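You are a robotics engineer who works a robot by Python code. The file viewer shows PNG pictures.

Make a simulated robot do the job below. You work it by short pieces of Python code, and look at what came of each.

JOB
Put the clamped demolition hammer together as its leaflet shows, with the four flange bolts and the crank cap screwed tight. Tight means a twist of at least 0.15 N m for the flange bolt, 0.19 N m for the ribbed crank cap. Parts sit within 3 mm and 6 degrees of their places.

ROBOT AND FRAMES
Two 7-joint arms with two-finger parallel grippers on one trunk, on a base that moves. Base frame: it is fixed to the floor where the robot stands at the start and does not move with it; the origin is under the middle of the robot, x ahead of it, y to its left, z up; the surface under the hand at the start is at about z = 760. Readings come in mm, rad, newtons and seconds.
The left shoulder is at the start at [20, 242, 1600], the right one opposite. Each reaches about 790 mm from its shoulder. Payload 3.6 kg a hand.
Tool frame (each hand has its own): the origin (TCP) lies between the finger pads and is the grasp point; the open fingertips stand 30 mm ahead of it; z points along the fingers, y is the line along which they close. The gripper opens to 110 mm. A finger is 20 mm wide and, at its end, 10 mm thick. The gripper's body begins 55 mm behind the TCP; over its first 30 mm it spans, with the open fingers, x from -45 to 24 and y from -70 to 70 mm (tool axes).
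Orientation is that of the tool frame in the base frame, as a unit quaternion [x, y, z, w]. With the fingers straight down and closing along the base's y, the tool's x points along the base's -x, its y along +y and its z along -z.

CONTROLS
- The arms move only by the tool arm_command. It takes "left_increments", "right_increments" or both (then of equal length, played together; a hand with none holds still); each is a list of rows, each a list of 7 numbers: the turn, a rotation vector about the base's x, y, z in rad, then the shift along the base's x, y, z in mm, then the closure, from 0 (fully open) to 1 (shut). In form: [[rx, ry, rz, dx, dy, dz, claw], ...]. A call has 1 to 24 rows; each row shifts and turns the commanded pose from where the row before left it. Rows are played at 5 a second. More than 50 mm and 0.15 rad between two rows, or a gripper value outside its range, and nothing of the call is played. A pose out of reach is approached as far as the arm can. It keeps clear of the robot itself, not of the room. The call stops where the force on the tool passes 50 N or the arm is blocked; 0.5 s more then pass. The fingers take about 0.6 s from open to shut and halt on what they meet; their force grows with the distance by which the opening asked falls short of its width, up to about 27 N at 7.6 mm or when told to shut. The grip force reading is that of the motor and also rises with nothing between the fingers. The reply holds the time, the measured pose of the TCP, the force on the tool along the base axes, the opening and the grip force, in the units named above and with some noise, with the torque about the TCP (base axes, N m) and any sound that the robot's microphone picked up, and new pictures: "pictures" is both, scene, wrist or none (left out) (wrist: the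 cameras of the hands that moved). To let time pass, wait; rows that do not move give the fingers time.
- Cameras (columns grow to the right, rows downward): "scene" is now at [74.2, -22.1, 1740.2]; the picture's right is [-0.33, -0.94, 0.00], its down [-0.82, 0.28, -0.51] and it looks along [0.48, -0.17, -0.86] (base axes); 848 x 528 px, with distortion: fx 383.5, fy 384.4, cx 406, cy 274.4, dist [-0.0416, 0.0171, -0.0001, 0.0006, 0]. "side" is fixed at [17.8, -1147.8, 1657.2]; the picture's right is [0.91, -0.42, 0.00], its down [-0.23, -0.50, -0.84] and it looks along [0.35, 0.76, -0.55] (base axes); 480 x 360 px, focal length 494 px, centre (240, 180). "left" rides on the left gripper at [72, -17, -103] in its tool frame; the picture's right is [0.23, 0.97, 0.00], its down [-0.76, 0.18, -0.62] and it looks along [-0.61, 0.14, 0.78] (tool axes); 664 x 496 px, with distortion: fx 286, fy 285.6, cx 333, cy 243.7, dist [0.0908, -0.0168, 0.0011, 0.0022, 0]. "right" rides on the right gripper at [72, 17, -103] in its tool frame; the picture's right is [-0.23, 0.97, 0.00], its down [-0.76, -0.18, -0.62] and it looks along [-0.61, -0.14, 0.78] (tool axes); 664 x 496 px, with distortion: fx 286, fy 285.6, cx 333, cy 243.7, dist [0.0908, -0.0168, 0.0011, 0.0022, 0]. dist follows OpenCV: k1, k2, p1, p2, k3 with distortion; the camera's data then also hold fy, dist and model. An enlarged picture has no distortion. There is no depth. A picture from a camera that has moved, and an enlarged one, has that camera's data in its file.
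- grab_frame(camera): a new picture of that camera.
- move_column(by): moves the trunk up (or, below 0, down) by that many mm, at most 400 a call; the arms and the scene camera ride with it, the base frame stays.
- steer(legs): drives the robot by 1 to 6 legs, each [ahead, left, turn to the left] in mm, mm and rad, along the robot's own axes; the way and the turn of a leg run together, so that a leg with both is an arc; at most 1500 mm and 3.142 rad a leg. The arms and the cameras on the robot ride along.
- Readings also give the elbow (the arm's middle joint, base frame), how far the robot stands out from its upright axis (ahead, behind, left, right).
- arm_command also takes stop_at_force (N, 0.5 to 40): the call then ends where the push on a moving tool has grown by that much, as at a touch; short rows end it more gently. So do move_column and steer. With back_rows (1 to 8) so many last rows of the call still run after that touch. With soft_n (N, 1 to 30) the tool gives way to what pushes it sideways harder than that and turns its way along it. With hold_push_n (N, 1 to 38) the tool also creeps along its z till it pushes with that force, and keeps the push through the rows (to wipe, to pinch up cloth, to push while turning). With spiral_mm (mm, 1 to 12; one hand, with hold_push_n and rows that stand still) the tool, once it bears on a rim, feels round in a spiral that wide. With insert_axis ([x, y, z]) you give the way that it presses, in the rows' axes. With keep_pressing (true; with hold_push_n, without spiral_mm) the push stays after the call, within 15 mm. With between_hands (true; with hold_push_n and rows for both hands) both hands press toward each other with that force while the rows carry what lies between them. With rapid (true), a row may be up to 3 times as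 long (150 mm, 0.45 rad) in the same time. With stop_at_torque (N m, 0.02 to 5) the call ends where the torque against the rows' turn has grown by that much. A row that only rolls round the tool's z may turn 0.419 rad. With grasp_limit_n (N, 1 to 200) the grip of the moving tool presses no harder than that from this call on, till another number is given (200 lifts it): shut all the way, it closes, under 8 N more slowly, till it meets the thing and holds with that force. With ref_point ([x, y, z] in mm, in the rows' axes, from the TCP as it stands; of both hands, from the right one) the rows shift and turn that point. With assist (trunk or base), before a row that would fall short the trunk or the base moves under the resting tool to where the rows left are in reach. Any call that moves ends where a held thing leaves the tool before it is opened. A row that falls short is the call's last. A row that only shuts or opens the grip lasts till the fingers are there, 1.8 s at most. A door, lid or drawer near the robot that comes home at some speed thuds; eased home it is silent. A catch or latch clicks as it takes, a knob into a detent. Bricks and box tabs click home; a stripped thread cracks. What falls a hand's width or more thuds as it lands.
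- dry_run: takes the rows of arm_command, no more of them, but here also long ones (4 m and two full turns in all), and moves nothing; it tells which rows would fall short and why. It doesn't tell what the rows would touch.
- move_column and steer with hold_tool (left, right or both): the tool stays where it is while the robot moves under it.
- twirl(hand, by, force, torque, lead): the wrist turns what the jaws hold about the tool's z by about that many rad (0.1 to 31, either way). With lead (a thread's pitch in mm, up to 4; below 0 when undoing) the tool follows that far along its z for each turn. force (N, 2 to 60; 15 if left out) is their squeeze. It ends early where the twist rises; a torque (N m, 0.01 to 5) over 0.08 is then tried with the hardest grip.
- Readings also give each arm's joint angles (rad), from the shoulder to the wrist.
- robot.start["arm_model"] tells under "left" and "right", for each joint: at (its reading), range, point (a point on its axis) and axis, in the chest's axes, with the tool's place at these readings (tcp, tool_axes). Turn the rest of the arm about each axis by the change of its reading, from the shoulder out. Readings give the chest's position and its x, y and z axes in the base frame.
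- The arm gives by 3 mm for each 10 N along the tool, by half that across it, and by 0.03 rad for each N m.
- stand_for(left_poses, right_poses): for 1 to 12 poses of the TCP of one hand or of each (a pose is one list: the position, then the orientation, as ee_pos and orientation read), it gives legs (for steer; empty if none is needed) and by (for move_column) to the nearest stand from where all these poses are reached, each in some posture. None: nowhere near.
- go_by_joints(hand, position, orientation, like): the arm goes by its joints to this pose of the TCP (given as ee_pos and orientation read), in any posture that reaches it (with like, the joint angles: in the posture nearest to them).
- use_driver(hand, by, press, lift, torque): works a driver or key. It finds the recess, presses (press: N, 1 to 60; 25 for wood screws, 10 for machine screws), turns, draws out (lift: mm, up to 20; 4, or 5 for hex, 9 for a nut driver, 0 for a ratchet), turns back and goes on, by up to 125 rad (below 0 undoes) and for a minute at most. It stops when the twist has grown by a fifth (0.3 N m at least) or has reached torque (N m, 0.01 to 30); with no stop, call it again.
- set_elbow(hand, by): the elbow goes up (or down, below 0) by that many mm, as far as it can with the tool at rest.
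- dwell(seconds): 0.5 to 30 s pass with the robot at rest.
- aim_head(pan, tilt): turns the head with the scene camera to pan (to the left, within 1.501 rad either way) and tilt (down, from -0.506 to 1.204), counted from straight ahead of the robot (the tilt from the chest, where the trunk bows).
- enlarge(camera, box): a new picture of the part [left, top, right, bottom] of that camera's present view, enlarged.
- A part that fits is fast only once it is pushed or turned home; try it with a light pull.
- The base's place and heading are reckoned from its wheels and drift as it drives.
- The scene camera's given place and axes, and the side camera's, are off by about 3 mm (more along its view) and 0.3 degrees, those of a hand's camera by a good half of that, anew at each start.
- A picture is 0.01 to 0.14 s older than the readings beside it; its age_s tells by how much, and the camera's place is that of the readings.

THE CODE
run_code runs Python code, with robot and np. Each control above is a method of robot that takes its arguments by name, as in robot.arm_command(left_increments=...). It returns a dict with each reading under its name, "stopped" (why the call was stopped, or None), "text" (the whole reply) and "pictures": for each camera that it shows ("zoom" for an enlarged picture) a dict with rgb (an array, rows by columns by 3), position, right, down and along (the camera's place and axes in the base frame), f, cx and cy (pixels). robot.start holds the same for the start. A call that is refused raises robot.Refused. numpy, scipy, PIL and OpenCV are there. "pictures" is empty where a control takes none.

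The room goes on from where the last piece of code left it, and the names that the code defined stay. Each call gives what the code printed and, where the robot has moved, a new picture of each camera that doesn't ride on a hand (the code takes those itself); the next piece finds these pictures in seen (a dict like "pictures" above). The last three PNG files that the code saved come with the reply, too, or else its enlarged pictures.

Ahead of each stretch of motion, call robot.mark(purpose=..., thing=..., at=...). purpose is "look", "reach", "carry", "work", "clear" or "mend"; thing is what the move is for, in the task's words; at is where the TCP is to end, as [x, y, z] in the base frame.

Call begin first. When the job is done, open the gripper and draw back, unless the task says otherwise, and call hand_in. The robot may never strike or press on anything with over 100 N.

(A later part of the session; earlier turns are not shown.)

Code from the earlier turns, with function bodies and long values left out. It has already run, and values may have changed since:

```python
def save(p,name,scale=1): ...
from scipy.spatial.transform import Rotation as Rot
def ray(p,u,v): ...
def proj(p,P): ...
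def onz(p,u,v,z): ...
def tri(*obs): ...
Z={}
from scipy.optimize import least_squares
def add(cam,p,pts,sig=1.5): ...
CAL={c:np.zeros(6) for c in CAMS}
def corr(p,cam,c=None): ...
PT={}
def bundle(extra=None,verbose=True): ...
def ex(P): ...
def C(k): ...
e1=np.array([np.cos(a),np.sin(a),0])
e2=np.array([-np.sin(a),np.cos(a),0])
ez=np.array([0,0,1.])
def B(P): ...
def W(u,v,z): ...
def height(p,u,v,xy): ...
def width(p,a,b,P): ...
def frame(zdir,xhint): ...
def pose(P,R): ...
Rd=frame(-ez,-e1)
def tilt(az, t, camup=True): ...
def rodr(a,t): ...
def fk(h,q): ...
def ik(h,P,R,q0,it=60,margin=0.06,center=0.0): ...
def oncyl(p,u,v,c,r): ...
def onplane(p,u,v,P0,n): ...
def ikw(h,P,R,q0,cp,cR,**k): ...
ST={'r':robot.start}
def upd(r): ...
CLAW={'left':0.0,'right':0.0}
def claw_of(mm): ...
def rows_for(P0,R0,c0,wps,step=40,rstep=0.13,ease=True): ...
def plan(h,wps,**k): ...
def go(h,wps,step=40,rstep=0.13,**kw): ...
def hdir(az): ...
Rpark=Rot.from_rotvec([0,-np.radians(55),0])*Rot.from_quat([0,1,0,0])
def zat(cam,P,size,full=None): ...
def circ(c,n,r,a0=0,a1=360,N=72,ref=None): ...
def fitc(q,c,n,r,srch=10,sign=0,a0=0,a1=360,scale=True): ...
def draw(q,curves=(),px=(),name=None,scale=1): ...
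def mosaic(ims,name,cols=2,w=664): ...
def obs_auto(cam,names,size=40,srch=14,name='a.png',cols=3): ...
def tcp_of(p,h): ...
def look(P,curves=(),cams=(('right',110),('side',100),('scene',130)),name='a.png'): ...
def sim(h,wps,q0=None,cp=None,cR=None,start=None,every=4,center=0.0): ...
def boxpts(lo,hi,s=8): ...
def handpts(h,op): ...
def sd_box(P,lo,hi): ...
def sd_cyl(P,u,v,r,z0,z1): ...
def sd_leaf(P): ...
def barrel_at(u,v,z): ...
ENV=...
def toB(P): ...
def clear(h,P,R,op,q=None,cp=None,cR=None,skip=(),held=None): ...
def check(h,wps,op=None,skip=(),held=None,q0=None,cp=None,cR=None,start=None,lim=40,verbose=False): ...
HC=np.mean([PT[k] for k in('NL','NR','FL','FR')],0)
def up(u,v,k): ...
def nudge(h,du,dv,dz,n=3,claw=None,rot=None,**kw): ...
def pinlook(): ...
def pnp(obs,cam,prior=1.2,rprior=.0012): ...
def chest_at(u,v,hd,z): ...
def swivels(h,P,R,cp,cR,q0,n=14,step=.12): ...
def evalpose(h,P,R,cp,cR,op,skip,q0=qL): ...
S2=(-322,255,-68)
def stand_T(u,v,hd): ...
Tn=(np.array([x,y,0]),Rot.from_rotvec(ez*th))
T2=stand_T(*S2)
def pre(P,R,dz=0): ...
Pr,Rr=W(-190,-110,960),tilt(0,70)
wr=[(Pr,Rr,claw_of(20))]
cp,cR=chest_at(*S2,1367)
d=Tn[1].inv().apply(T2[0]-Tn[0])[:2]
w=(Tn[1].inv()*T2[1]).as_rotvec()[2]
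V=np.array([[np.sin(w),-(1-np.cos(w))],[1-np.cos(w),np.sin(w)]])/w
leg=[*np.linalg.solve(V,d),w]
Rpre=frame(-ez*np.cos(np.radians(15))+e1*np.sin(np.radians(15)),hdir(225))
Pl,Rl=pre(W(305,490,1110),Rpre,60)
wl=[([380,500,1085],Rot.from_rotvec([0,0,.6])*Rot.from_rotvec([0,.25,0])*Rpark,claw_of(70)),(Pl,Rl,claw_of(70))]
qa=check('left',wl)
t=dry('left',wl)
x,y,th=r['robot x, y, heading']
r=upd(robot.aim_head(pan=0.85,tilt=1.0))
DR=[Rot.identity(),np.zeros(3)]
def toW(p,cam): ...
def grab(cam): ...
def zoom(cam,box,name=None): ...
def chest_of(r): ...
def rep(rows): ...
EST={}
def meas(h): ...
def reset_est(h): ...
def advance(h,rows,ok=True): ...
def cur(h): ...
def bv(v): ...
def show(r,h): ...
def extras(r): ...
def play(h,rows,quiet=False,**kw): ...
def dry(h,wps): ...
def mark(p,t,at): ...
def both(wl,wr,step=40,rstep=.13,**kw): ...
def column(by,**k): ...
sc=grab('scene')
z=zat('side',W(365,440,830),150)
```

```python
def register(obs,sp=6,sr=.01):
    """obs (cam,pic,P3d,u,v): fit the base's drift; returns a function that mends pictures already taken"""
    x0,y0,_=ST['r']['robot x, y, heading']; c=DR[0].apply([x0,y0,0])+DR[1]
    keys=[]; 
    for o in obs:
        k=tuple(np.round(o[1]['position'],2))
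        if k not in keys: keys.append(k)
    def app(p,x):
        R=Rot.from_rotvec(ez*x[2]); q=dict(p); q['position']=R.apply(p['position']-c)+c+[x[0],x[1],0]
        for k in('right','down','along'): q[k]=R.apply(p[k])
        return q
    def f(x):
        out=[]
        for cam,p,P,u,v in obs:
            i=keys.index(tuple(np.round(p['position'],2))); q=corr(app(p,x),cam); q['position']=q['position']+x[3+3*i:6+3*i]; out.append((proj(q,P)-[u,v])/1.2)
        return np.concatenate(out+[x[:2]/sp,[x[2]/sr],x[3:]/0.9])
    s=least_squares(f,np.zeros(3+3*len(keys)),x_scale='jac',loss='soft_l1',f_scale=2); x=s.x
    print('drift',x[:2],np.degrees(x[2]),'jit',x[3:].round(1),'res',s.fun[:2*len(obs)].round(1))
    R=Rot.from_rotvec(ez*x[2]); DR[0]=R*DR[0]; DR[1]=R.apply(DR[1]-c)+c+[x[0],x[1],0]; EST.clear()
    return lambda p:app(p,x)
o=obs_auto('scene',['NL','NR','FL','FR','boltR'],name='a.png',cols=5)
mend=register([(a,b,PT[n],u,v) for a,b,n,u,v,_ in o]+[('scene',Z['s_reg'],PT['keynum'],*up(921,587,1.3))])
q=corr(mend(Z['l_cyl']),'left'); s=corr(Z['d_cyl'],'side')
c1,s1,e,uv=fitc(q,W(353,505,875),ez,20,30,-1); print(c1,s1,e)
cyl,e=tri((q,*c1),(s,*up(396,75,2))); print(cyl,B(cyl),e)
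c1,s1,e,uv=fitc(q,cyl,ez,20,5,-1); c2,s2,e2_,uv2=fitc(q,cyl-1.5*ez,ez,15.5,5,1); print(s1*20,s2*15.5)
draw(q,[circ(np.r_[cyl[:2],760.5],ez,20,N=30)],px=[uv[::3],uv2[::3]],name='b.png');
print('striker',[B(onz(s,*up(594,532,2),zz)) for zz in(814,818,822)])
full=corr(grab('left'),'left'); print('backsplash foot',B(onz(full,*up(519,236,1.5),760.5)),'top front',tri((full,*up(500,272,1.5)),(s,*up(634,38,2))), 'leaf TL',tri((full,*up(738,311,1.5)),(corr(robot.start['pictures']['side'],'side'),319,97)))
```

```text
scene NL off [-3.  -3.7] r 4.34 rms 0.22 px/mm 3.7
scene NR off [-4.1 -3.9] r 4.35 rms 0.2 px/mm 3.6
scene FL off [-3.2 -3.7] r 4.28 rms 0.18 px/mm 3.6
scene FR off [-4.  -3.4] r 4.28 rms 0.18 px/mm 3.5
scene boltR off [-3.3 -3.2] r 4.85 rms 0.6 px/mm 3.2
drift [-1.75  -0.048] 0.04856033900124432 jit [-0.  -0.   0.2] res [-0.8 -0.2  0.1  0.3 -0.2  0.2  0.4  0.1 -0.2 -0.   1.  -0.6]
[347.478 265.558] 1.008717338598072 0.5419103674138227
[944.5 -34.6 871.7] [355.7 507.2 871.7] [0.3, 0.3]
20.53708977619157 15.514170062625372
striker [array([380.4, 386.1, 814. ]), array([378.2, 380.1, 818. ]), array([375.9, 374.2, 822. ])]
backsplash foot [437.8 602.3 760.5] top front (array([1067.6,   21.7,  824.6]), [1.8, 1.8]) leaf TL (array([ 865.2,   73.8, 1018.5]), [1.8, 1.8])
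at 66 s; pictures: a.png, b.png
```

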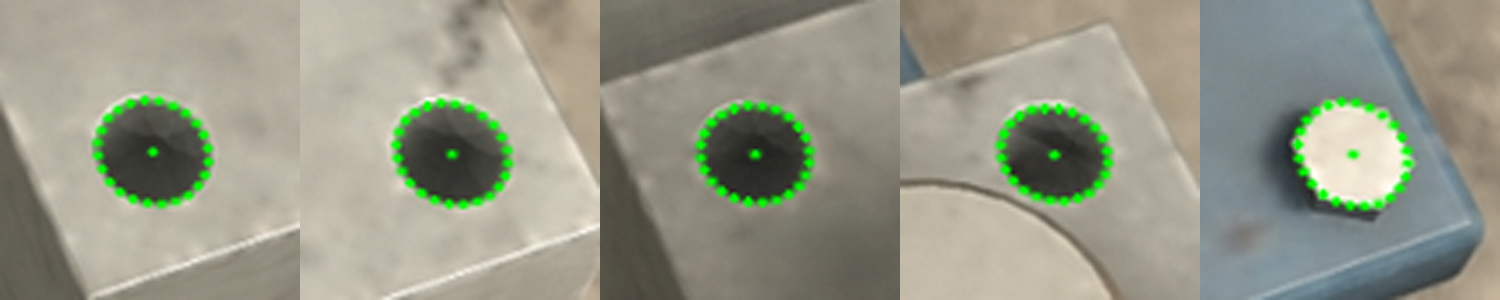

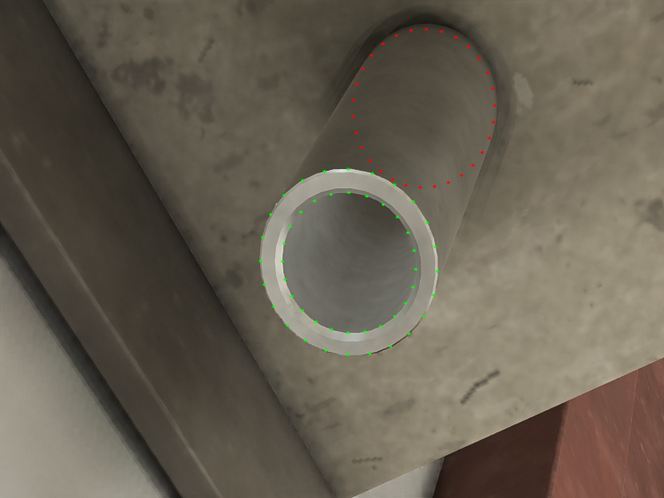

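```python
ENV['cyl']=lambda P:sd_cyl(P,355.7,507.2,20.5,755,872)
ENV['wall']=lambda P:np.minimum(450-P[:,0],sd_box(P,[436,-1500,700],[460,602,828]))
Rc=frame(-ez,hdir(238))
wps=[(W(348,504,1020),Rc,claw_of(64)),(W(355.7,507.2,925),Rc,claw_of(62))]
check('left',wps+[(W(355.7,507.2,868),Rc,claw_of(62))],skip=['cyl']); t=dry('left',wps+[(W(355.7,507.2,868),Rc,claw_of(62))])
assert 'every' in t
mark('reach','cylinder',W(355.7,507.2,868))
r=go('left',wps)
z=zat('left',cyl,110); q=corr(z,'left'); c1,s1,e,uv=fitc(q,cyl,ez,20.5,30,-1); print(s1,e,B(onz(q,*c1,cyl[2]))); draw(q,px=[uv[::2]],name='a.png'); Z['l_cyl2']=z
save(grab('left'),'b.png',1.5)
```

```text
ik err 0.001 q [-0.52  0.77  0.8   0.83  1.42 -1.42  1.45]
   ('body', 'wall') (11.1, [356.0, 507.0, 868.0])
   ('fore', 'leaf') (29.2, [356.0, 507.0, 868.0])
   ('wrist', 'wall') (34.3, [356.0, 507.0, 908.0])
   ('body', 'leaf') (36.8, [352.0, 506.0, 967.0])
3 every row is in reach
left t 67.3 B [355.3 506.6 925.5] z [-0.001  0.001 -1.   ] x [-0.529 -0.849 -0.   ] Fb [-0.3  0.1 -0.6] Tb [0.   0.   0.01] open 63.1 grip 0.0 q [-0.61  0.72  1.01  1.1   1.44 -1.69  1.64] el [  77.  513. 1181.] 
0.9914869110104655 0.7644715668803606 [352.8 508.7 871.7]
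at 67 s; pictures: scene, side, a.png, b.png
```

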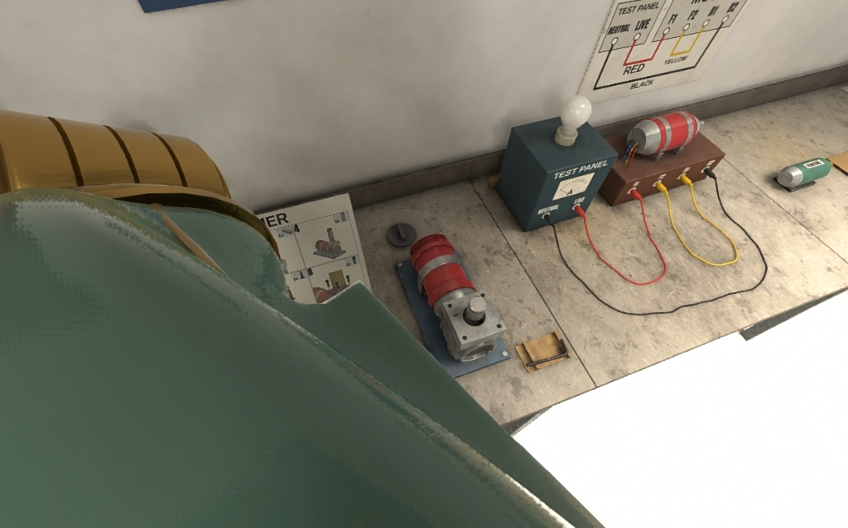

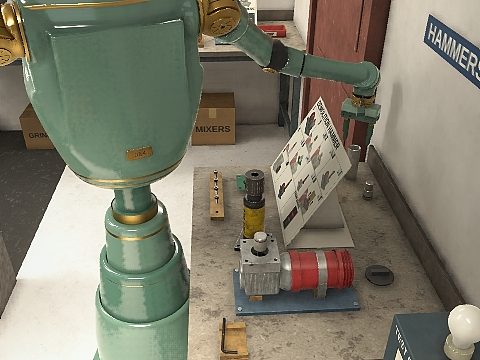

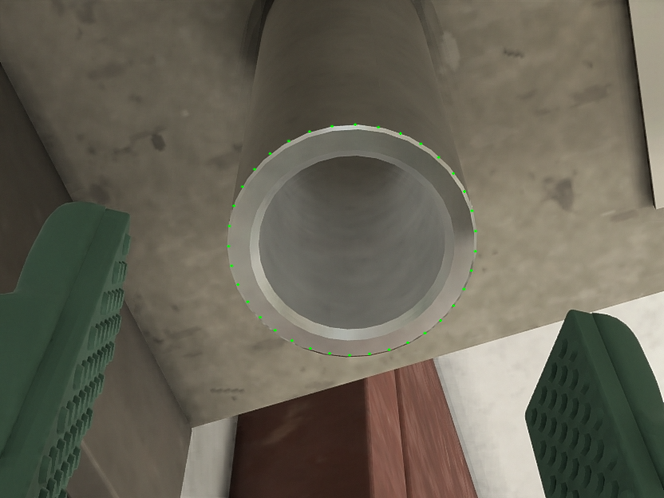

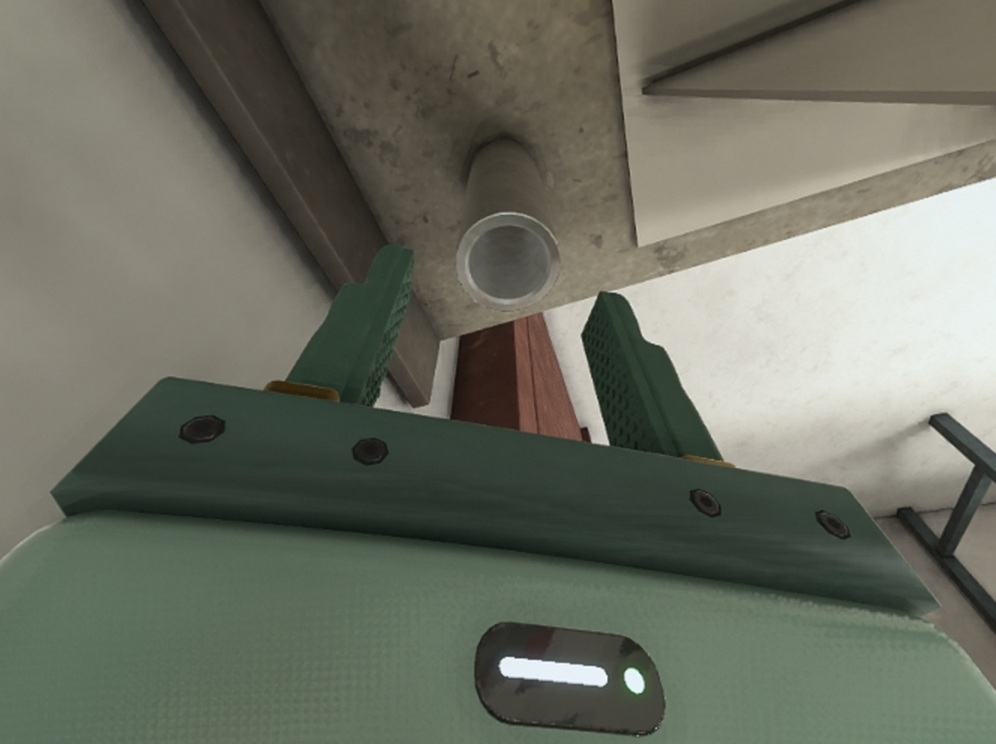

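```python
def intool(p,h,cal=None):
    """camera of picture p in its tool frame"""
    P,R=tcp_of(p,h); q=corr(p,h,cal); Ri=R.inv(); q['position']=Ri.apply(q['position']-P)
    for k in('right','down','along'): q[k]=Ri.apply(q[k])
    return q
GP={}
for h,pts in(('right',[(189,518),(311,497),(635,449),(798,428),(403,295)]),('left',[(202,429),(370,451),(705,502),(832,524),(414,251),(601,293)])):
    ims=[];GP[h]=[]
    for u,v in pts[:4] if h=='right' else pts:
        u,v=up(u,v,1.5); z=zoom(h,[u-30,v-22.5,u+30,v+22.5]); GP[h].append(z); ims.append(draw(z))
    mosaic(ims,'a.png' if h=='right' else 'b.png',2 if h=='right' else 3,w=498 if h=='right' else 498)
print(ST['r']['right_opening'])
```

```text
20.3
at 67 s; pictures: a.png, b.png
```

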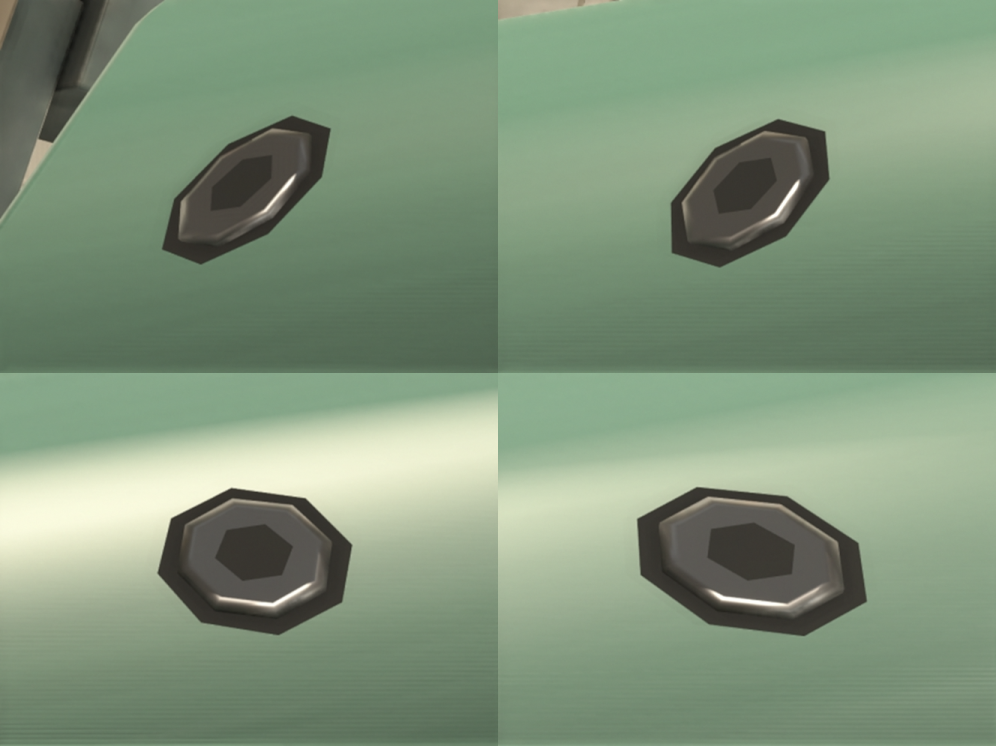

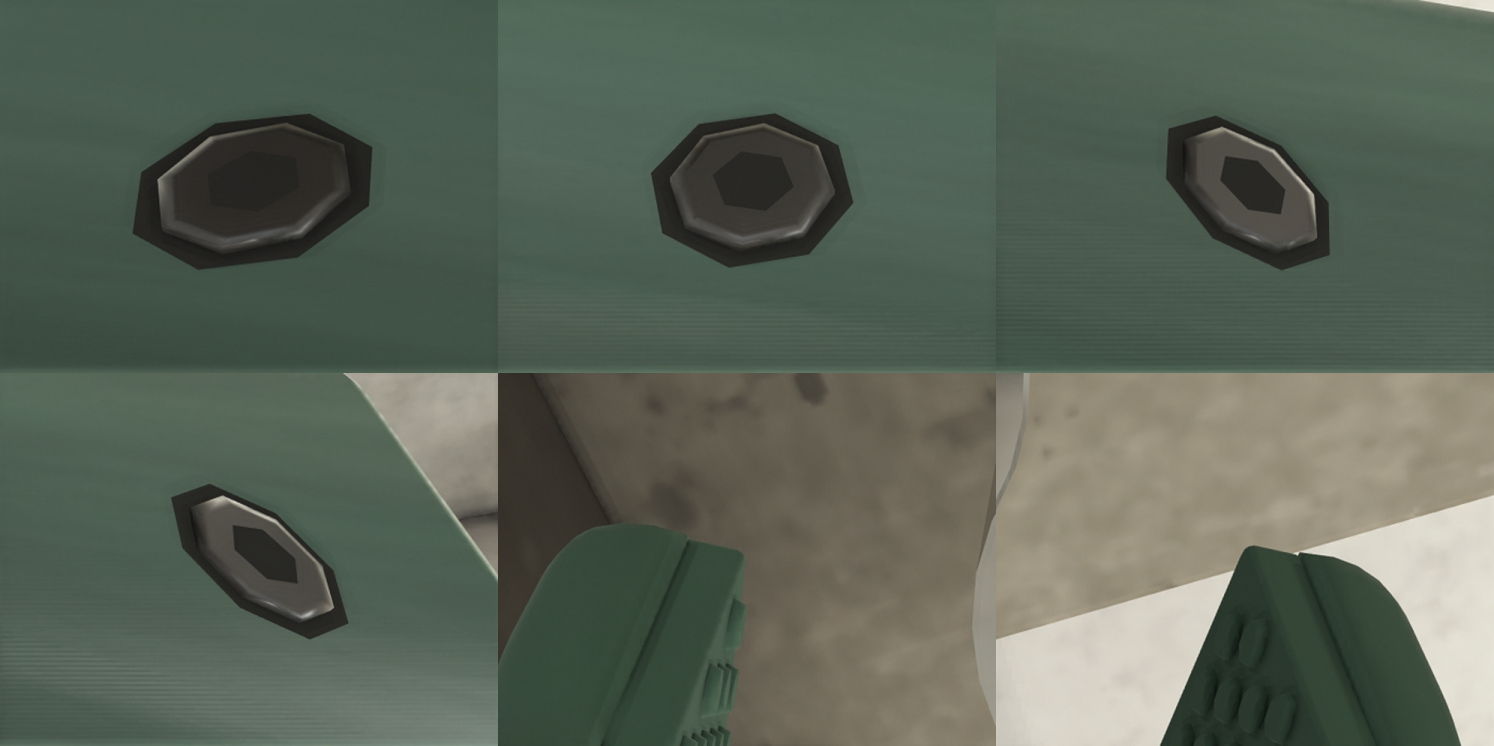

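```python
k=498/664
SC={'right':[(246.5,190),(252,193),(255,188.5),(254,188.5)],'left':[(253,191.5),(254.5,190.5),(252,192.5),(260,188.5)]}
FG=[('left',GP['left'][4],-1,63.1,up(191,168,k)),('left',GP['left'][5],1,63.1,up(303,181,k)),
    ('right',Z['r_p3'],-1,64.4,(103,243)),('right',Z['r_p3'],1,64.4,(556,148)),('right',Z['r_pin'],-1,24.6,(177,290)),('right',Z['r_pin'],1,24.6,(446,234))]
CR0=CAL['right'].copy()
def f(x):
    cal={'left':x[:6],'right':x[6:12]}; xs,zs,y1,y2,xf,t,zf=x[12:]; out=[]
    for h in cal:
        for z,uv,y in zip(GP[h],SC[h],(-y2,-y1,y1,y2)): out.append((proj(intool(z,h,cal[h]),[xs,y,zs])-up(*uv,k))/2.5)
    for h,z,sg,op,uv in FG: out.append((proj(intool(z,h,cal[h]),[xf,sg*(op/2+t),zf])-uv)/1.5)
    out+=[x[:6]/np.array([.0025]*3+[1.3,1.3,2]),(x[6:12]-CR0)/np.array([.001,.001,.0015,.6,.6,.9]),[(xs-24)/.7,(xf-10)/.7,(zf-30)/.7]]
    return np.concatenate(out)
s=least_squares(f,np.r_[np.zeros(6),CR0,24,-62,30,55,10,3,30],x_scale='jac'); print(s.x[:6],s.x[6:12],CR0,s.x[12:]); print(s.fun.round(1))
print(np.sqrt(np.diag(np.linalg.inv(s.jac.T@s.jac))).round(4))
```

```text
[ 0.001  0.001 -0.    -1.391 -0.708 -1.012] [ 0.003  0.003 -0.002 -0.335 -0.745 -3.26 ] [ 0.003  0.002 -0.003 -0.019 -0.487 -3.305] [ 23.394 -63.825  25.208  45.979  10.117   3.969  29.729]
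[ 0.3  0.3 -0.4  0.1 -0.4 -0.1  0.3 -0.4 -0.  -0.2 -0.3 -0.  -0.4  0.2  0.3 -0.  -0.3 -0.6  0.6  0.7  1.6  1.2 -2.4  1.3  1.1 -0.7  0.9 -1.4  0.5
  0.3 -0.1 -1.1 -0.5 -0.5  0.   0.7  0.7 -0.5 -0.4  0.1 -0.9  0.2 -0.4]
[0.001 0.001 0.001 0.183 0.409 0.648 0.001 0.001 0.001 0.14  0.4   0.658 0.418 0.544 0.168 0.3   0.419 0.17  0.576]
at 67 s; pictures: none, as the robot has not moved
```

```python
CAL['left']=s.x[:6].copy(); CAL['right']=s.x[6:12].copy()
def hp(p,h):
    """hand picture placed at the filtered tool pose, calibrated"""
    q=intool(p,h); P,R=cur(h); q['position']=P+R.apply(q['position'])
    for k in('right','down','along'): q[k]=R.apply(q[k])
    return q
def view(cam,P,size): z=zat(cam,P,size); return hp(z,cam) if cam in('left','right') else corr(z,cam)
q=hp(Z['l_cyl2'],'left'); c1,s1,e,uv=fitc(q,W(353,508.7,871.7),ez,20.5,20,-1); cy=onz(q,*c1,871.7); print(B(cy),s1,'tri',B(tri((q,*c1),(corr(Z['d_cyl'],'side'),*up(396,75,2)))[0]))
tgt=np.r_[cy[:2],868]
r=go('left',[(tgt+[0,0,30],Rc,claw_of(58),2),(tgt,Rc,claw_of(52),2)])
q=view('left',cy,110); c1,s1,e,uv=fitc(q,cy,ez,20.5,20,-1); P,R=cur('left'); print(R.inv().apply(onz(q,*c1,871.7)-P),s1); draw(q,px=[uv[::2]],name='a.png');
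```

```text
[353.3 506.6 871.7] 1.0117060202226265 tri [354.3 505.7 872.9]
left t 69.0 B [353.5 507.1 867.6] z [ 0. -0. -1.] x [-0.529 -0.848  0.   ] Fb [-1.   0.8 -0.7] Tb [ 0.01 -0.05  0.01] open 52.5 grip 0.1 q [-0.46  0.73  0.9   0.84  1.32 -1.48  1.44] el [  86.  487. 1167.] 
[ 1.523  0.579 -4.119] 1.0261708296915613
at 69 s; pictures: scene, side, a.png
```

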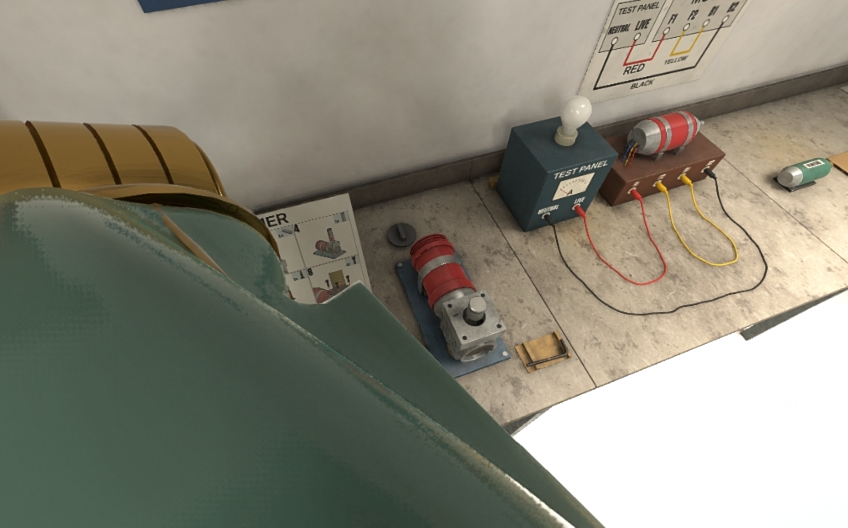

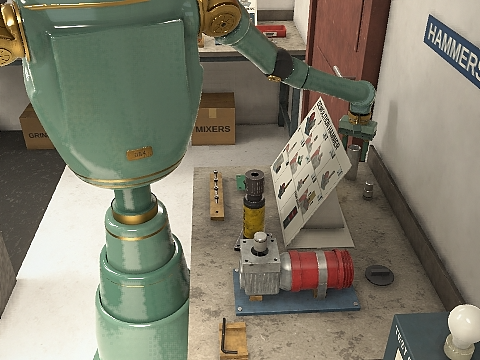

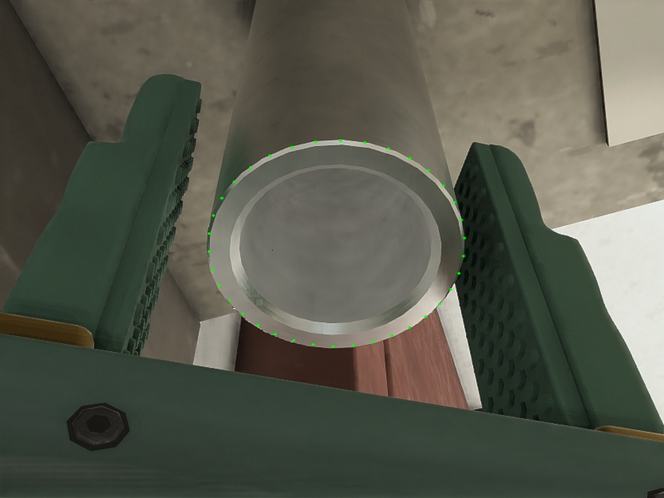

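```python
d=R.apply([2.4,0.4,0]); r=play('left',[[0,0,0,*d,claw_of(46)],[0]*6+[1]],grasp_limit_n=200)
P,R=cur('left'); q=view('left',cy,110); c1,s1,e,uv=fitc(q,cy+[0,0,2],ez,20.5,20,-1); top=onz(q,*c1,873.7); cyl_t=R.inv().apply(top-P); print(cyl_t,s1)
draw(q,[circ(top-30*ez,ez,20.5,N=30),circ(top-70*ez,ez,20.5,N=30)],px=[uv[::2]],name='a.png')
heldc=np.concatenate([circ(cyl_t+[0,0,k],[0,0,1],20.5,N=12,ref=[1,0,0]) for k in(0,40,80,113)])
for az in(238,180):
    Rh=frame(-ez,hdir(az))
    wps=[(P+[0,0,60],Rc,1,3),(W(345,490,1050),Rc,1),(W(310,200,1090),Rc,1),(W(230,40,1085),Rc,1),(W(0,0,1075),Rh,1)]
    check('left',wps,op=41,held=heldc,skip=['cyl',('held','table')],verbose=az==238); dry('left',wps)
```

```text
left t 70.0 B [352.2 505.5 867.2] z [ 0.001  0.001 -1.   ] x [-0.529 -0.848 -0.001] Fb [1.1 1.5 0.9] Tb [ 0.09  0.01 -0.02] open 40.8 grip 26.7 q [-0.47  0.72  0.9   0.87  1.32 -1.49  1.46] el [  85.  486. 1164.] 
[ 1.787  0.171 -6.552] 1.011382657786816
0 [352.2 505.5 887. ] [-0.53  0.71  0.94  0.97  1.36 -1.57  1.53] el [  77.  498. 1167.] 
4 [350.  500.6 965.8] [-0.71  0.71  1.08  1.27  1.54 -1.82  1.77] el [  64.  531. 1192.] 
8 [ 345.3  490.7 1044.3] [-0.88  0.74  1.23  1.47  1.76 -2.02  2.  ] el [  63.  555. 1226.] 
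12 [ 336.3  417.7 1060. ] [-0.91  0.81  1.15  1.65  1.83 -2.03  2.26] el [  79.  550. 1237.] 
16 [ 326.9  339.8 1070.7] [-0.9   0.94  1.03  1.76  1.88 -2.    2.5 ] el [ 111.  532. 1253.] 
20 [ 317.5  261.8 1081.5] [-0.85  1.12  0.88  1.8   1.91 -1.93  2.69] el [ 152.  499. 1276.] 
24 [ 302.7  185.3 1089.5] [-0.79  1.37  0.68  1.79  1.95 -1.75  2.83] el [ 192.  450. 1317.] 
28 [ 267.2  114.5 1087.3] [-0.84  1.69  0.53  1.8   1.98 -1.44  2.92] el [ 218.  381. 1378.] 
32 [ 231.8   43.6 1085.1] [-0.92  2.06  0.43  1.75  2.1  -1.14  2.94] el [ 215.  286. 1433.] 
36 [ 156.    27.1 1081.8] [-0.81  2.5   0.11  1.93  2.22 -0.66  2.94] el [ 161.  196. 1507.] 
40 [  78.    13.6 1078.4] [-0.85  2.51  0.22  1.98  2.28 -0.66  2.94] el [ 160.  186. 1502.] ERR 0.138
44 [   0.    0. 1075.] [-0.91  2.51  0.34  2.02  2.32 -0.65  2.94] el [ 161.  177. 1490.] ERR 0.284
ik err 0.284 q [-0.91  2.51  0.34  2.02  2.32 -0.65  2.94]
   ('body', 'wall') (14.6, [352.0, 506.0, 927.0])
   ('held', 'leaf') (18.1, [276.0, 132.0, 1088.0])
   ('held', 'piston') (30.8, [0.0, 0.0, 1075.0])
   ('body', 'leaf') (34.4, [350.0, 501.0, 966.0])
   ('fore', 'leaf') (34.7, [352.0, 506.0, 887.0])
   ('fing', 'leaf') (34.7, [276.0, 132.0, 1088.0])
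   ('wrist', 'wall') (37.8, [352.0, 506.0, 927.0])
10 left hand would fall short: row 10 (row 10: joint 2, 3 at its end (1 is at the shoulder); short by 106.0 mm and 0.0 rad; another posture of the arm reaches the last pose; with assist the robot looks for a place from which the rows are in reach)
ik err 0.013 q [-1.09  2.51  0.67  2.13  1.83 -1.    2.78]
   ('body', 'wall') (14.6, [352.0, 506.0, 927.0])
   ('held', 'leaf') (18.1, [276.0, 132.0, 1088.0])
   ('held', 'piston') (30.8, [0.0, 0.0, 1075.0])
   ('body', 'leaf') (34.4, [350.0, 501.0, 966.0])
   ('fore', 'leaf') (34.7, [352.0, 506.0, 887.0])
   ('fing', 'leaf') (34.7, [276.0, 132.0, 1088.0])
   ('wrist', 'wall') (37.8, [352.0, 506.0, 927.0])
11 every row is in reach
at 70 s; pictures: scene, side, a.png
```

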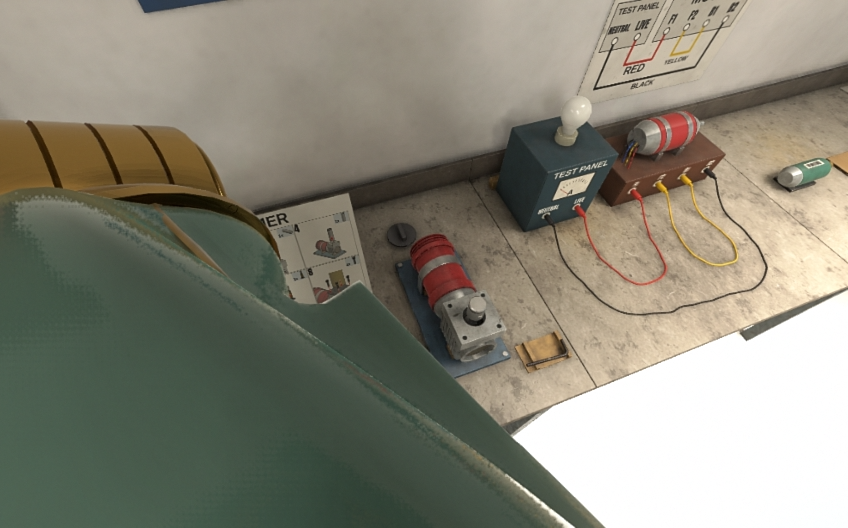

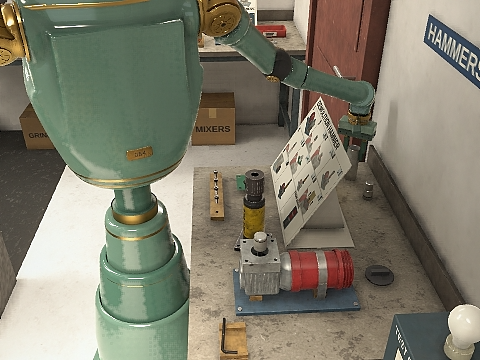

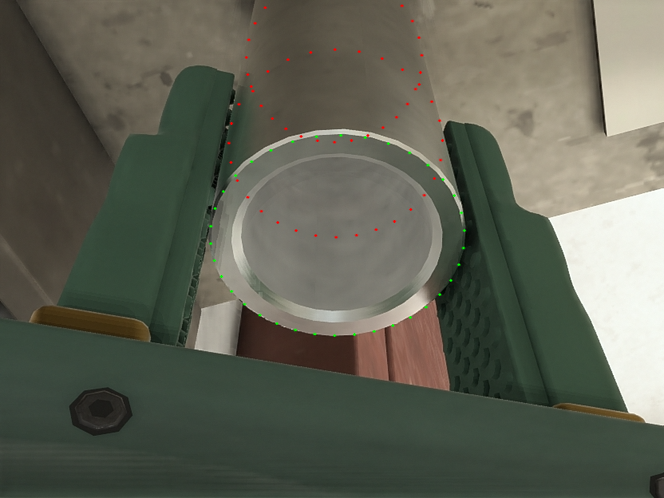

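```python
mark('carry','cylinder',W(0,0,1062))
r=column(190); show(r,'left')
P,R=cur('left')
for az in(215,):
    Rh=frame(-ez,hdir(az))
    wps=[(W(335,300,1085),Rc,1),(W(305,110,1090),Rc,1),(W(200,20,1085),Rh,1),(W(0,0,1068),Rh,1)]
    check('left',wps,op=41,held=heldc,skip=['cyl',('held','table')],verbose=True); dry('left',wps)
```

```text
chest [222.6, -20.8, 1555.0] None []
left t 72.7 B [ 352.5  505.2 1055.5] z [ 0.003  0.001 -1.   ] x [-0.528 -0.849 -0.003] Fb [-0.5  0.2 -3.5] Tb [0.01 0.02 0.01] open 40.8 grip 26.8 q [-0.47  0.72  0.9   0.87  1.29 -1.5   1.48] el [  84.  494. 1352.] 
0 [ 350.8  486.  1058.3] [-0.47  0.7   0.87  0.95  1.29 -1.53  1.56] el [  78.  490. 1346.] 
4 [ 344.3  409.1 1069.3] [-0.41  0.66  0.77  1.17  1.27 -1.66  1.83] el [  72.  477. 1333.] 
8 [ 337.7  332.2 1080.4] [-0.3   0.66  0.64  1.29  1.25 -1.77  2.06] el [  79.  452. 1323.] 
12 [ 327.9  255.3 1086.2] [-0.14  0.65  0.49  1.32  1.22 -1.85  2.24] el [  88.  414. 1313.] 
16 [ 315.8  178.3 1088.2] [ 0.05  0.61  0.33  1.29  1.16 -1.9   2.37] el [  95.  364. 1306.] 
20 [ 298.3  104.3 1089.7] [ 0.24  0.54  0.19  1.2   1.08 -1.92  2.44] el [  96.  310. 1305.] 
24 [ 239.2   53.6 1086.9] [ 0.26  0.46  0.07  1.3   1.06 -1.97  2.41] el [  74.  291. 1292.] 
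28 [ 173.9   17.4 1082.8] [ 0.25  0.36 -0.03  1.39  1.03 -2.02  2.43] el [  47.  278. 1279.] 
32 [  96.6    9.7 1076.2] [ 0.17  0.25 -0.1   1.55  0.97 -2.08  2.6 ] el [   6.  285. 1261.] 
36 [  19.3    1.9 1069.6] [ 0.11  0.13 -0.2   1.63  0.87 -2.11  2.73] el [ -36.  286. 1250.] 
ik err 0.000 q [ 0.1   0.1  -0.23  1.64  0.85 -2.11  2.76]
   ('body', 'wall') (16.1, [351.0, 486.0, 1058.0])
   ('held', 'piston') (23.8, [0.0, 0.0, 1068.0])
   ('wrist', 'wall') (39.7, [351.0, 486.0, 1058.0])
7 every row is in reach
at 73 s; pictures: scene, side
```

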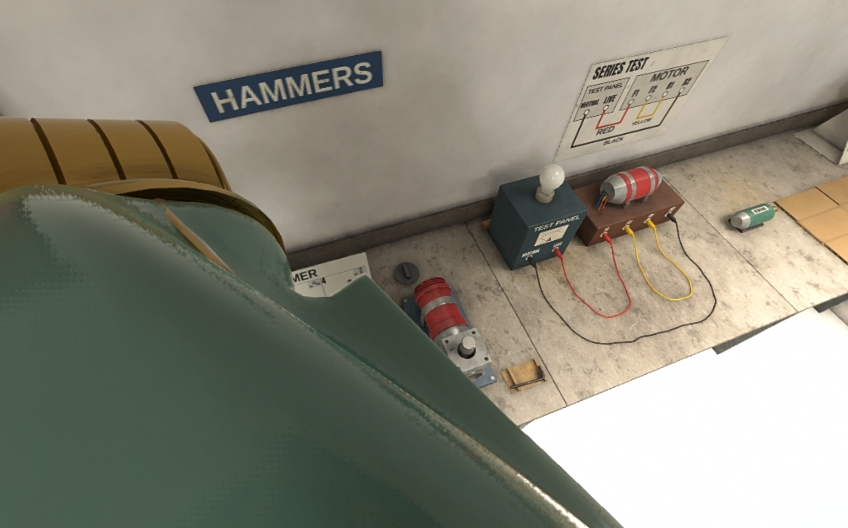

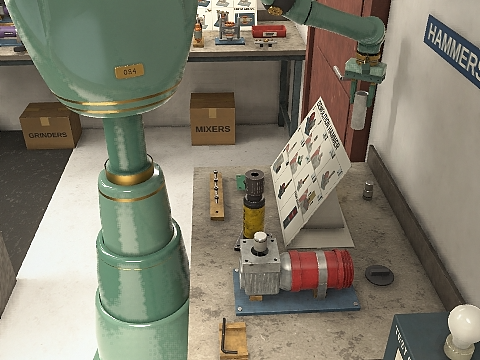

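```python
Rh=frame(-ez,hdir(190))
tgt=W(0,0,1066); tgt[:2]-=Rh.apply(cyl_t)[:2]
wps=[(W(335,300,1085),Rc,1),(W(305,110,1090),frame(-ez,hdir(220)),1),(W(200,20,1085),frame(-ez,hdir(205)),1),(tgt,Rh,1)]
r=go('left',wps)
P,R=cur('left'); top=P+R.apply(cyl_t); ax=R.as_matrix()[:,2]
def look(P,curves=(),cams=(('left',130),('side',110),('scene',130)),name='a.png',cols=2):
    ims=[]
    for cam,sz in cams:
        q=view(cam,P,sz); Z['v_'+cam]=q; ims.append(draw(q,curves))
    mosaic(ims,name,cols)
look(W(0,0,945),[circ(top+113*ax,ax,20.5,N=36),circ(top+60*ax,ax,20.5,N=36),circ(W(0,0.5,939),ez,13.5,N=24)]+[circ(PT[k],ez,4.25,N=10) for k in('NL','NR','FL','FR')])
```

```text
left t 77.1 B [   1.6    0.5 1067.5] z [-0.001  0.001 -1.   ] x [-0.985 -0.171  0.   ] Fb [ 0.7 -0.2 -5.5] Tb [ 0.01 -0.02 -0.04] open 40.8 grip 27.0 q [ 0.11  0.18 -0.3   1.64  0.92 -2.09  2.37] el [ -25.  288. 1252.]
at 77 s; pictures: scene, side, a.png
```

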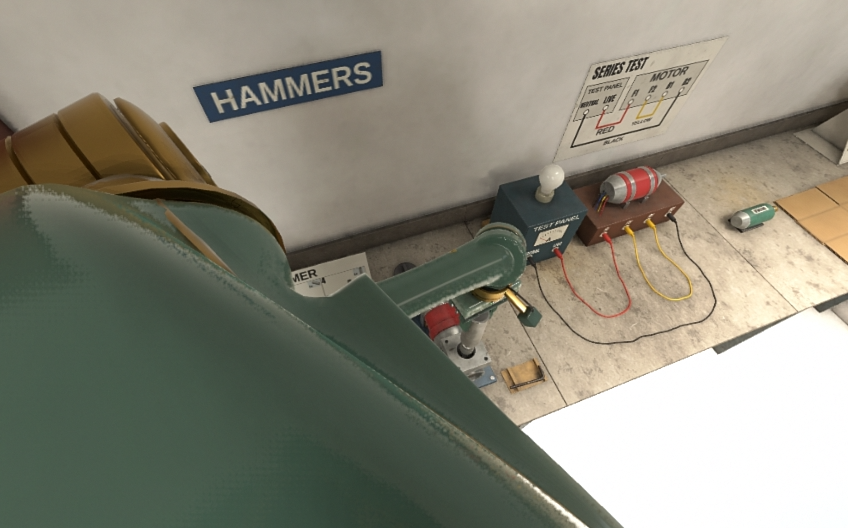

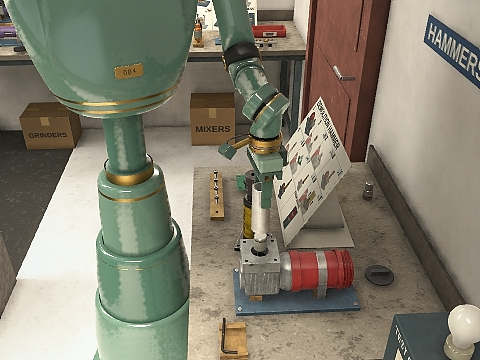

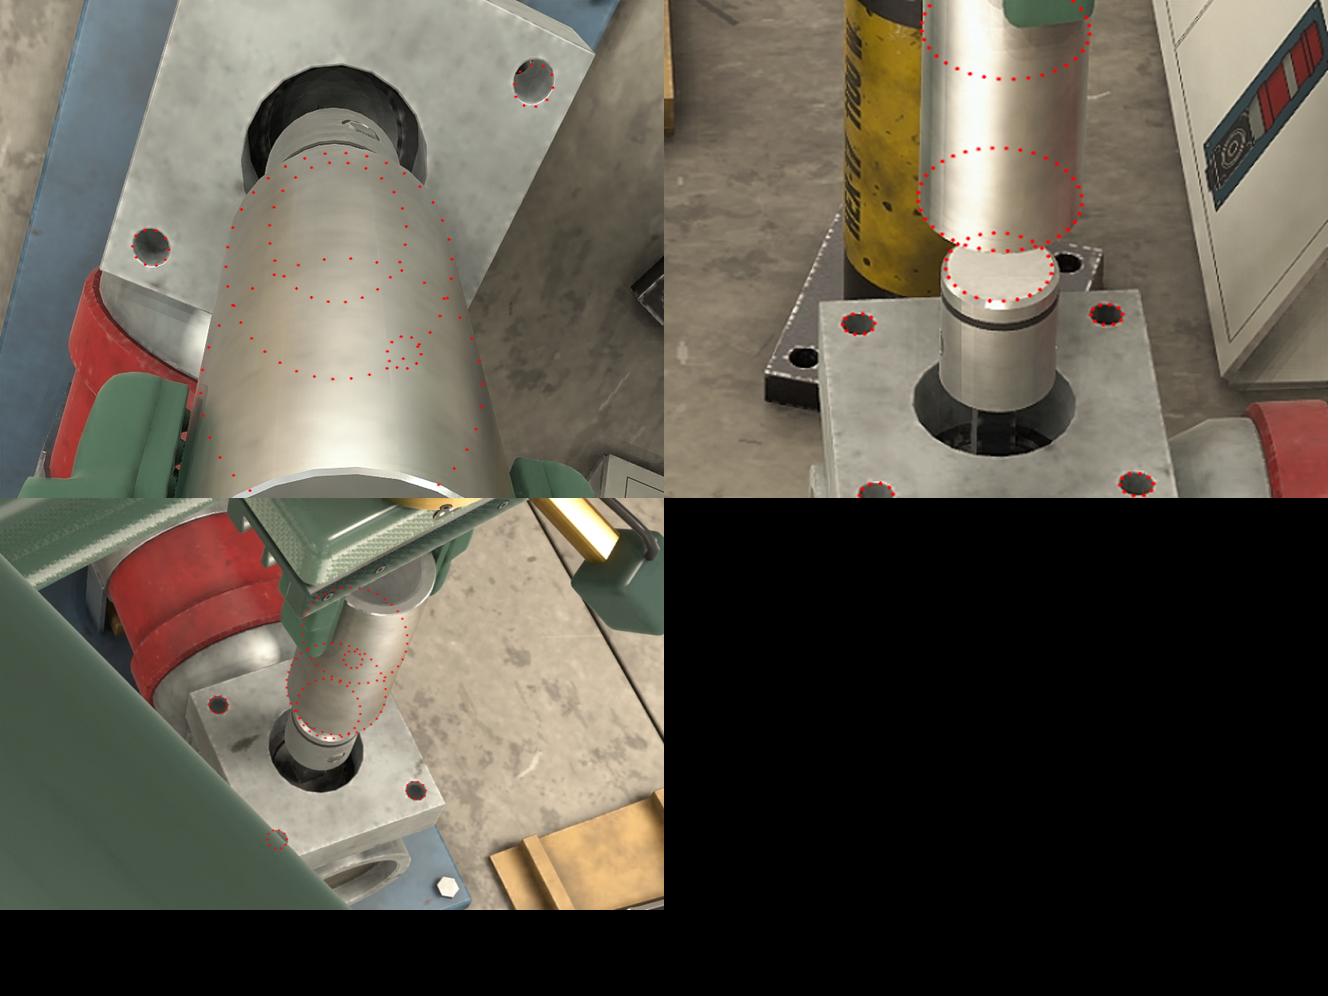

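```python
mark('carry','cylinder',W(2,0.5,980))
r=nudge('left',0.6,0,-17,2,quiet=True)
rows=[[0,0,0,0,0,-2,1]]*5+[[0,0,0,0,0,-4.5,1]]*8+[[0,0,0,0,0,-2,1]]*4+[[0,0,0,0,0,-4,1]]*7
r=play('left',rows,stop_at_force=6)
P,R=cur('left'); top=P+R.apply(cyl_t); print('top',B(top),'bottom z',top[2]-113)
look(W(0,0,915),[circ(top+113*ax,ax,20.5,N=36),circ(HC,ez,20.8,N=24)])
```

```text
left t 83.2 B [  1.8  -0.6 977.5] z [-0.001  0.003 -1.   ] x [-0.986 -0.166  0.001] Fb [ 0.4  0.7 -4.2] Tb [ 0.03 -0.04 -0.03] open 40.8 grip 27.1 q [ 0.17  0.18 -0.4   1.28  0.73 -1.64  2.17] el [ -22.  274. 1252.] STOP stopped in row 24 (left hand): the force on the tool changed by as much as was asked; the commanded pose now lies on the row's line, as far along as the tool got
top [  0.1  -0.7 984.1] bottom z 871.1007712943248
at 83 s; pictures: scene, side, a.png
```

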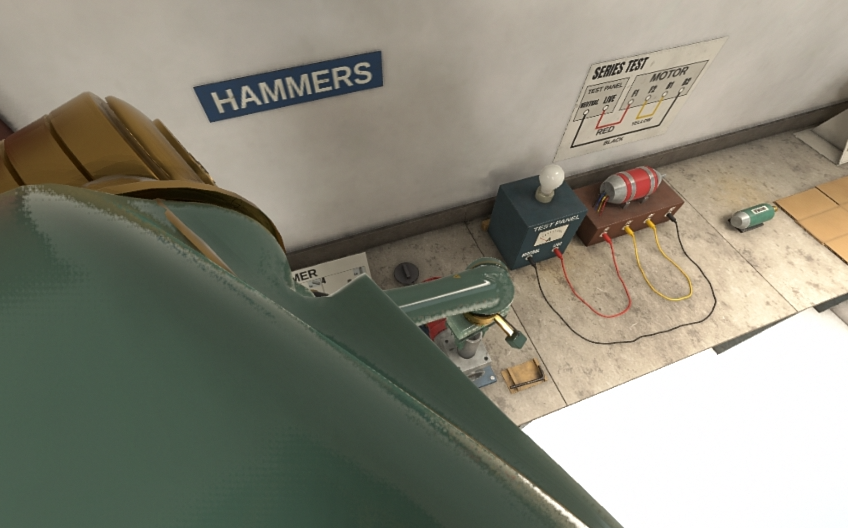

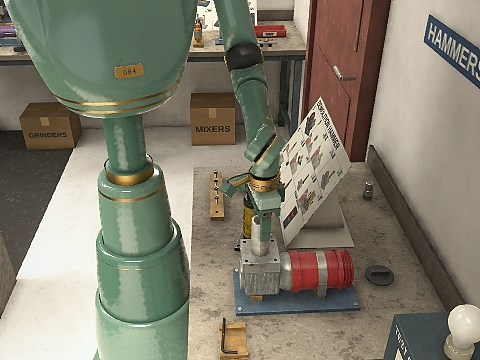

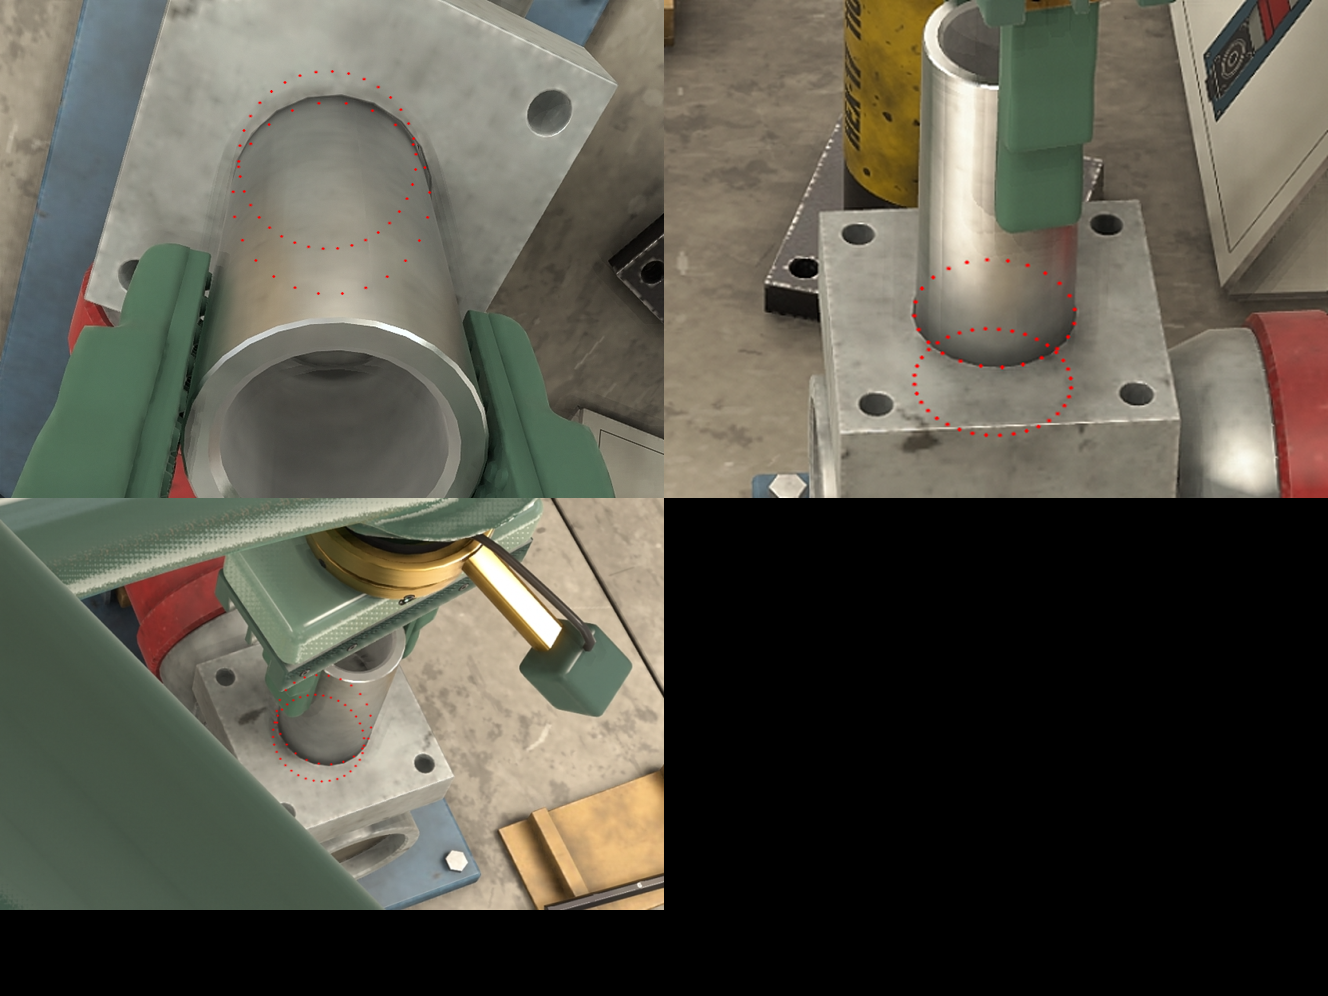

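```python
mark('work','cylinder',W(2,0,977))
r=play('left',[[0,0,0,0,0,-1,1]]*4,stop_at_force=10)
P,R=cur('left'); print('top',B(P+R.apply(cyl_t)))
mark('clear','cylinder',W(2,0,1040))
r=play('left',[[0]*6+[claw_of(56)]],quiet=True)
del ENV['cyl'],ENV['piston']; ENV['tube']=lambda P:sd_cyl(P,0,0,20.5,890,997)
ENV['striker']=lambda P:sd_cyl(P,378,381,15,755,818)
Rs=tilt(0,3,False); P,R=cur('left')
wps=[(P+[0,0,65],R,claw_of(56),3),(W(150,130,1090),frame(-ez,hdir(185)),claw_of(48)),(W(330,350,1092),Rs,claw_of(44)),(W(376,381,1062),Rs,claw_of(44))]
qa=check('left',wps,skip=['tube']); t=dry('left',wps)
x,y,th=ST['r']['robot x, y, heading']; sb=B(DR[0].apply([x,y,0])+DR[1]); hd=np.degrees(th+DR[0].as_rotvec()[2])+21.4
cp,cR=chest_at(sb[0],sb[1],hd,1375)
check('left',[(W(378,381,837),Rs,.6)],q0=qa,cp=cp,cR=cR,start=(W(376,381,882),Rs),skip=['striker'],verbose=True)
```

```text
left t 84.8 B [  1.9  -0.5 977.5] z [-0.002  0.003 -1.   ] x [-0.986 -0.166  0.001] Fb [-0.4  0.5 -5. ] Tb [ 0.02 -0.01 -0.01] open 40.8 grip 26.7 q [ 0.17  0.18 -0.4   1.28  0.73 -1.64  2.16] el [ -22.  274. 1252.] STOP stopped in row 4 (left hand): the force on the tool changed by as much as was asked; the commanded pose now lies on the row's line, as far along as the tool got
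top [  0.1  -0.7 984.1]
ik err 0.000 q [-0.35  0.81  0.54  1.01  1.31 -1.45  0.81]
   ('wrist', 'wall') (23.9, [376.0, 381.0, 1062.0])
   ('body', 'wall') (31.9, [376.0, 381.0, 1062.0])
   ('fing', 'leaf') (35.8, [244.0, 245.0, 1091.0])
   ('fore', 'wall') (39.0, [376.0, 381.0, 1062.0])
8 every row is in reach
0 [376.7 381.  867. ] [-0.3   0.79  0.52  0.96  1.29 -1.4   0.76] el [ 109.  450. 1170.] 
ik err 0.000 q [-0.18  0.78  0.46  0.78  1.24 -1.29  0.63]
   ('fore', 'leaf') (12.2, [378.0, 381.0, 837.0])
   ('wrist', 'wall') (21.9, [378.0, 381.0, 837.0])
   ('body', 'wall') (29.9, [378.0, 381.0, 837.0])
   ('cam', 'leaf') (34.9, [378.0, 381.0, 837.0])
   ('fore', 'wall') (37.0, [378.0, 381.0, 837.0])
   ('elbow', 'leaf') (37.6, [378.0, 381.0, 837.0])
at 85 s; pictures: scene, side
```

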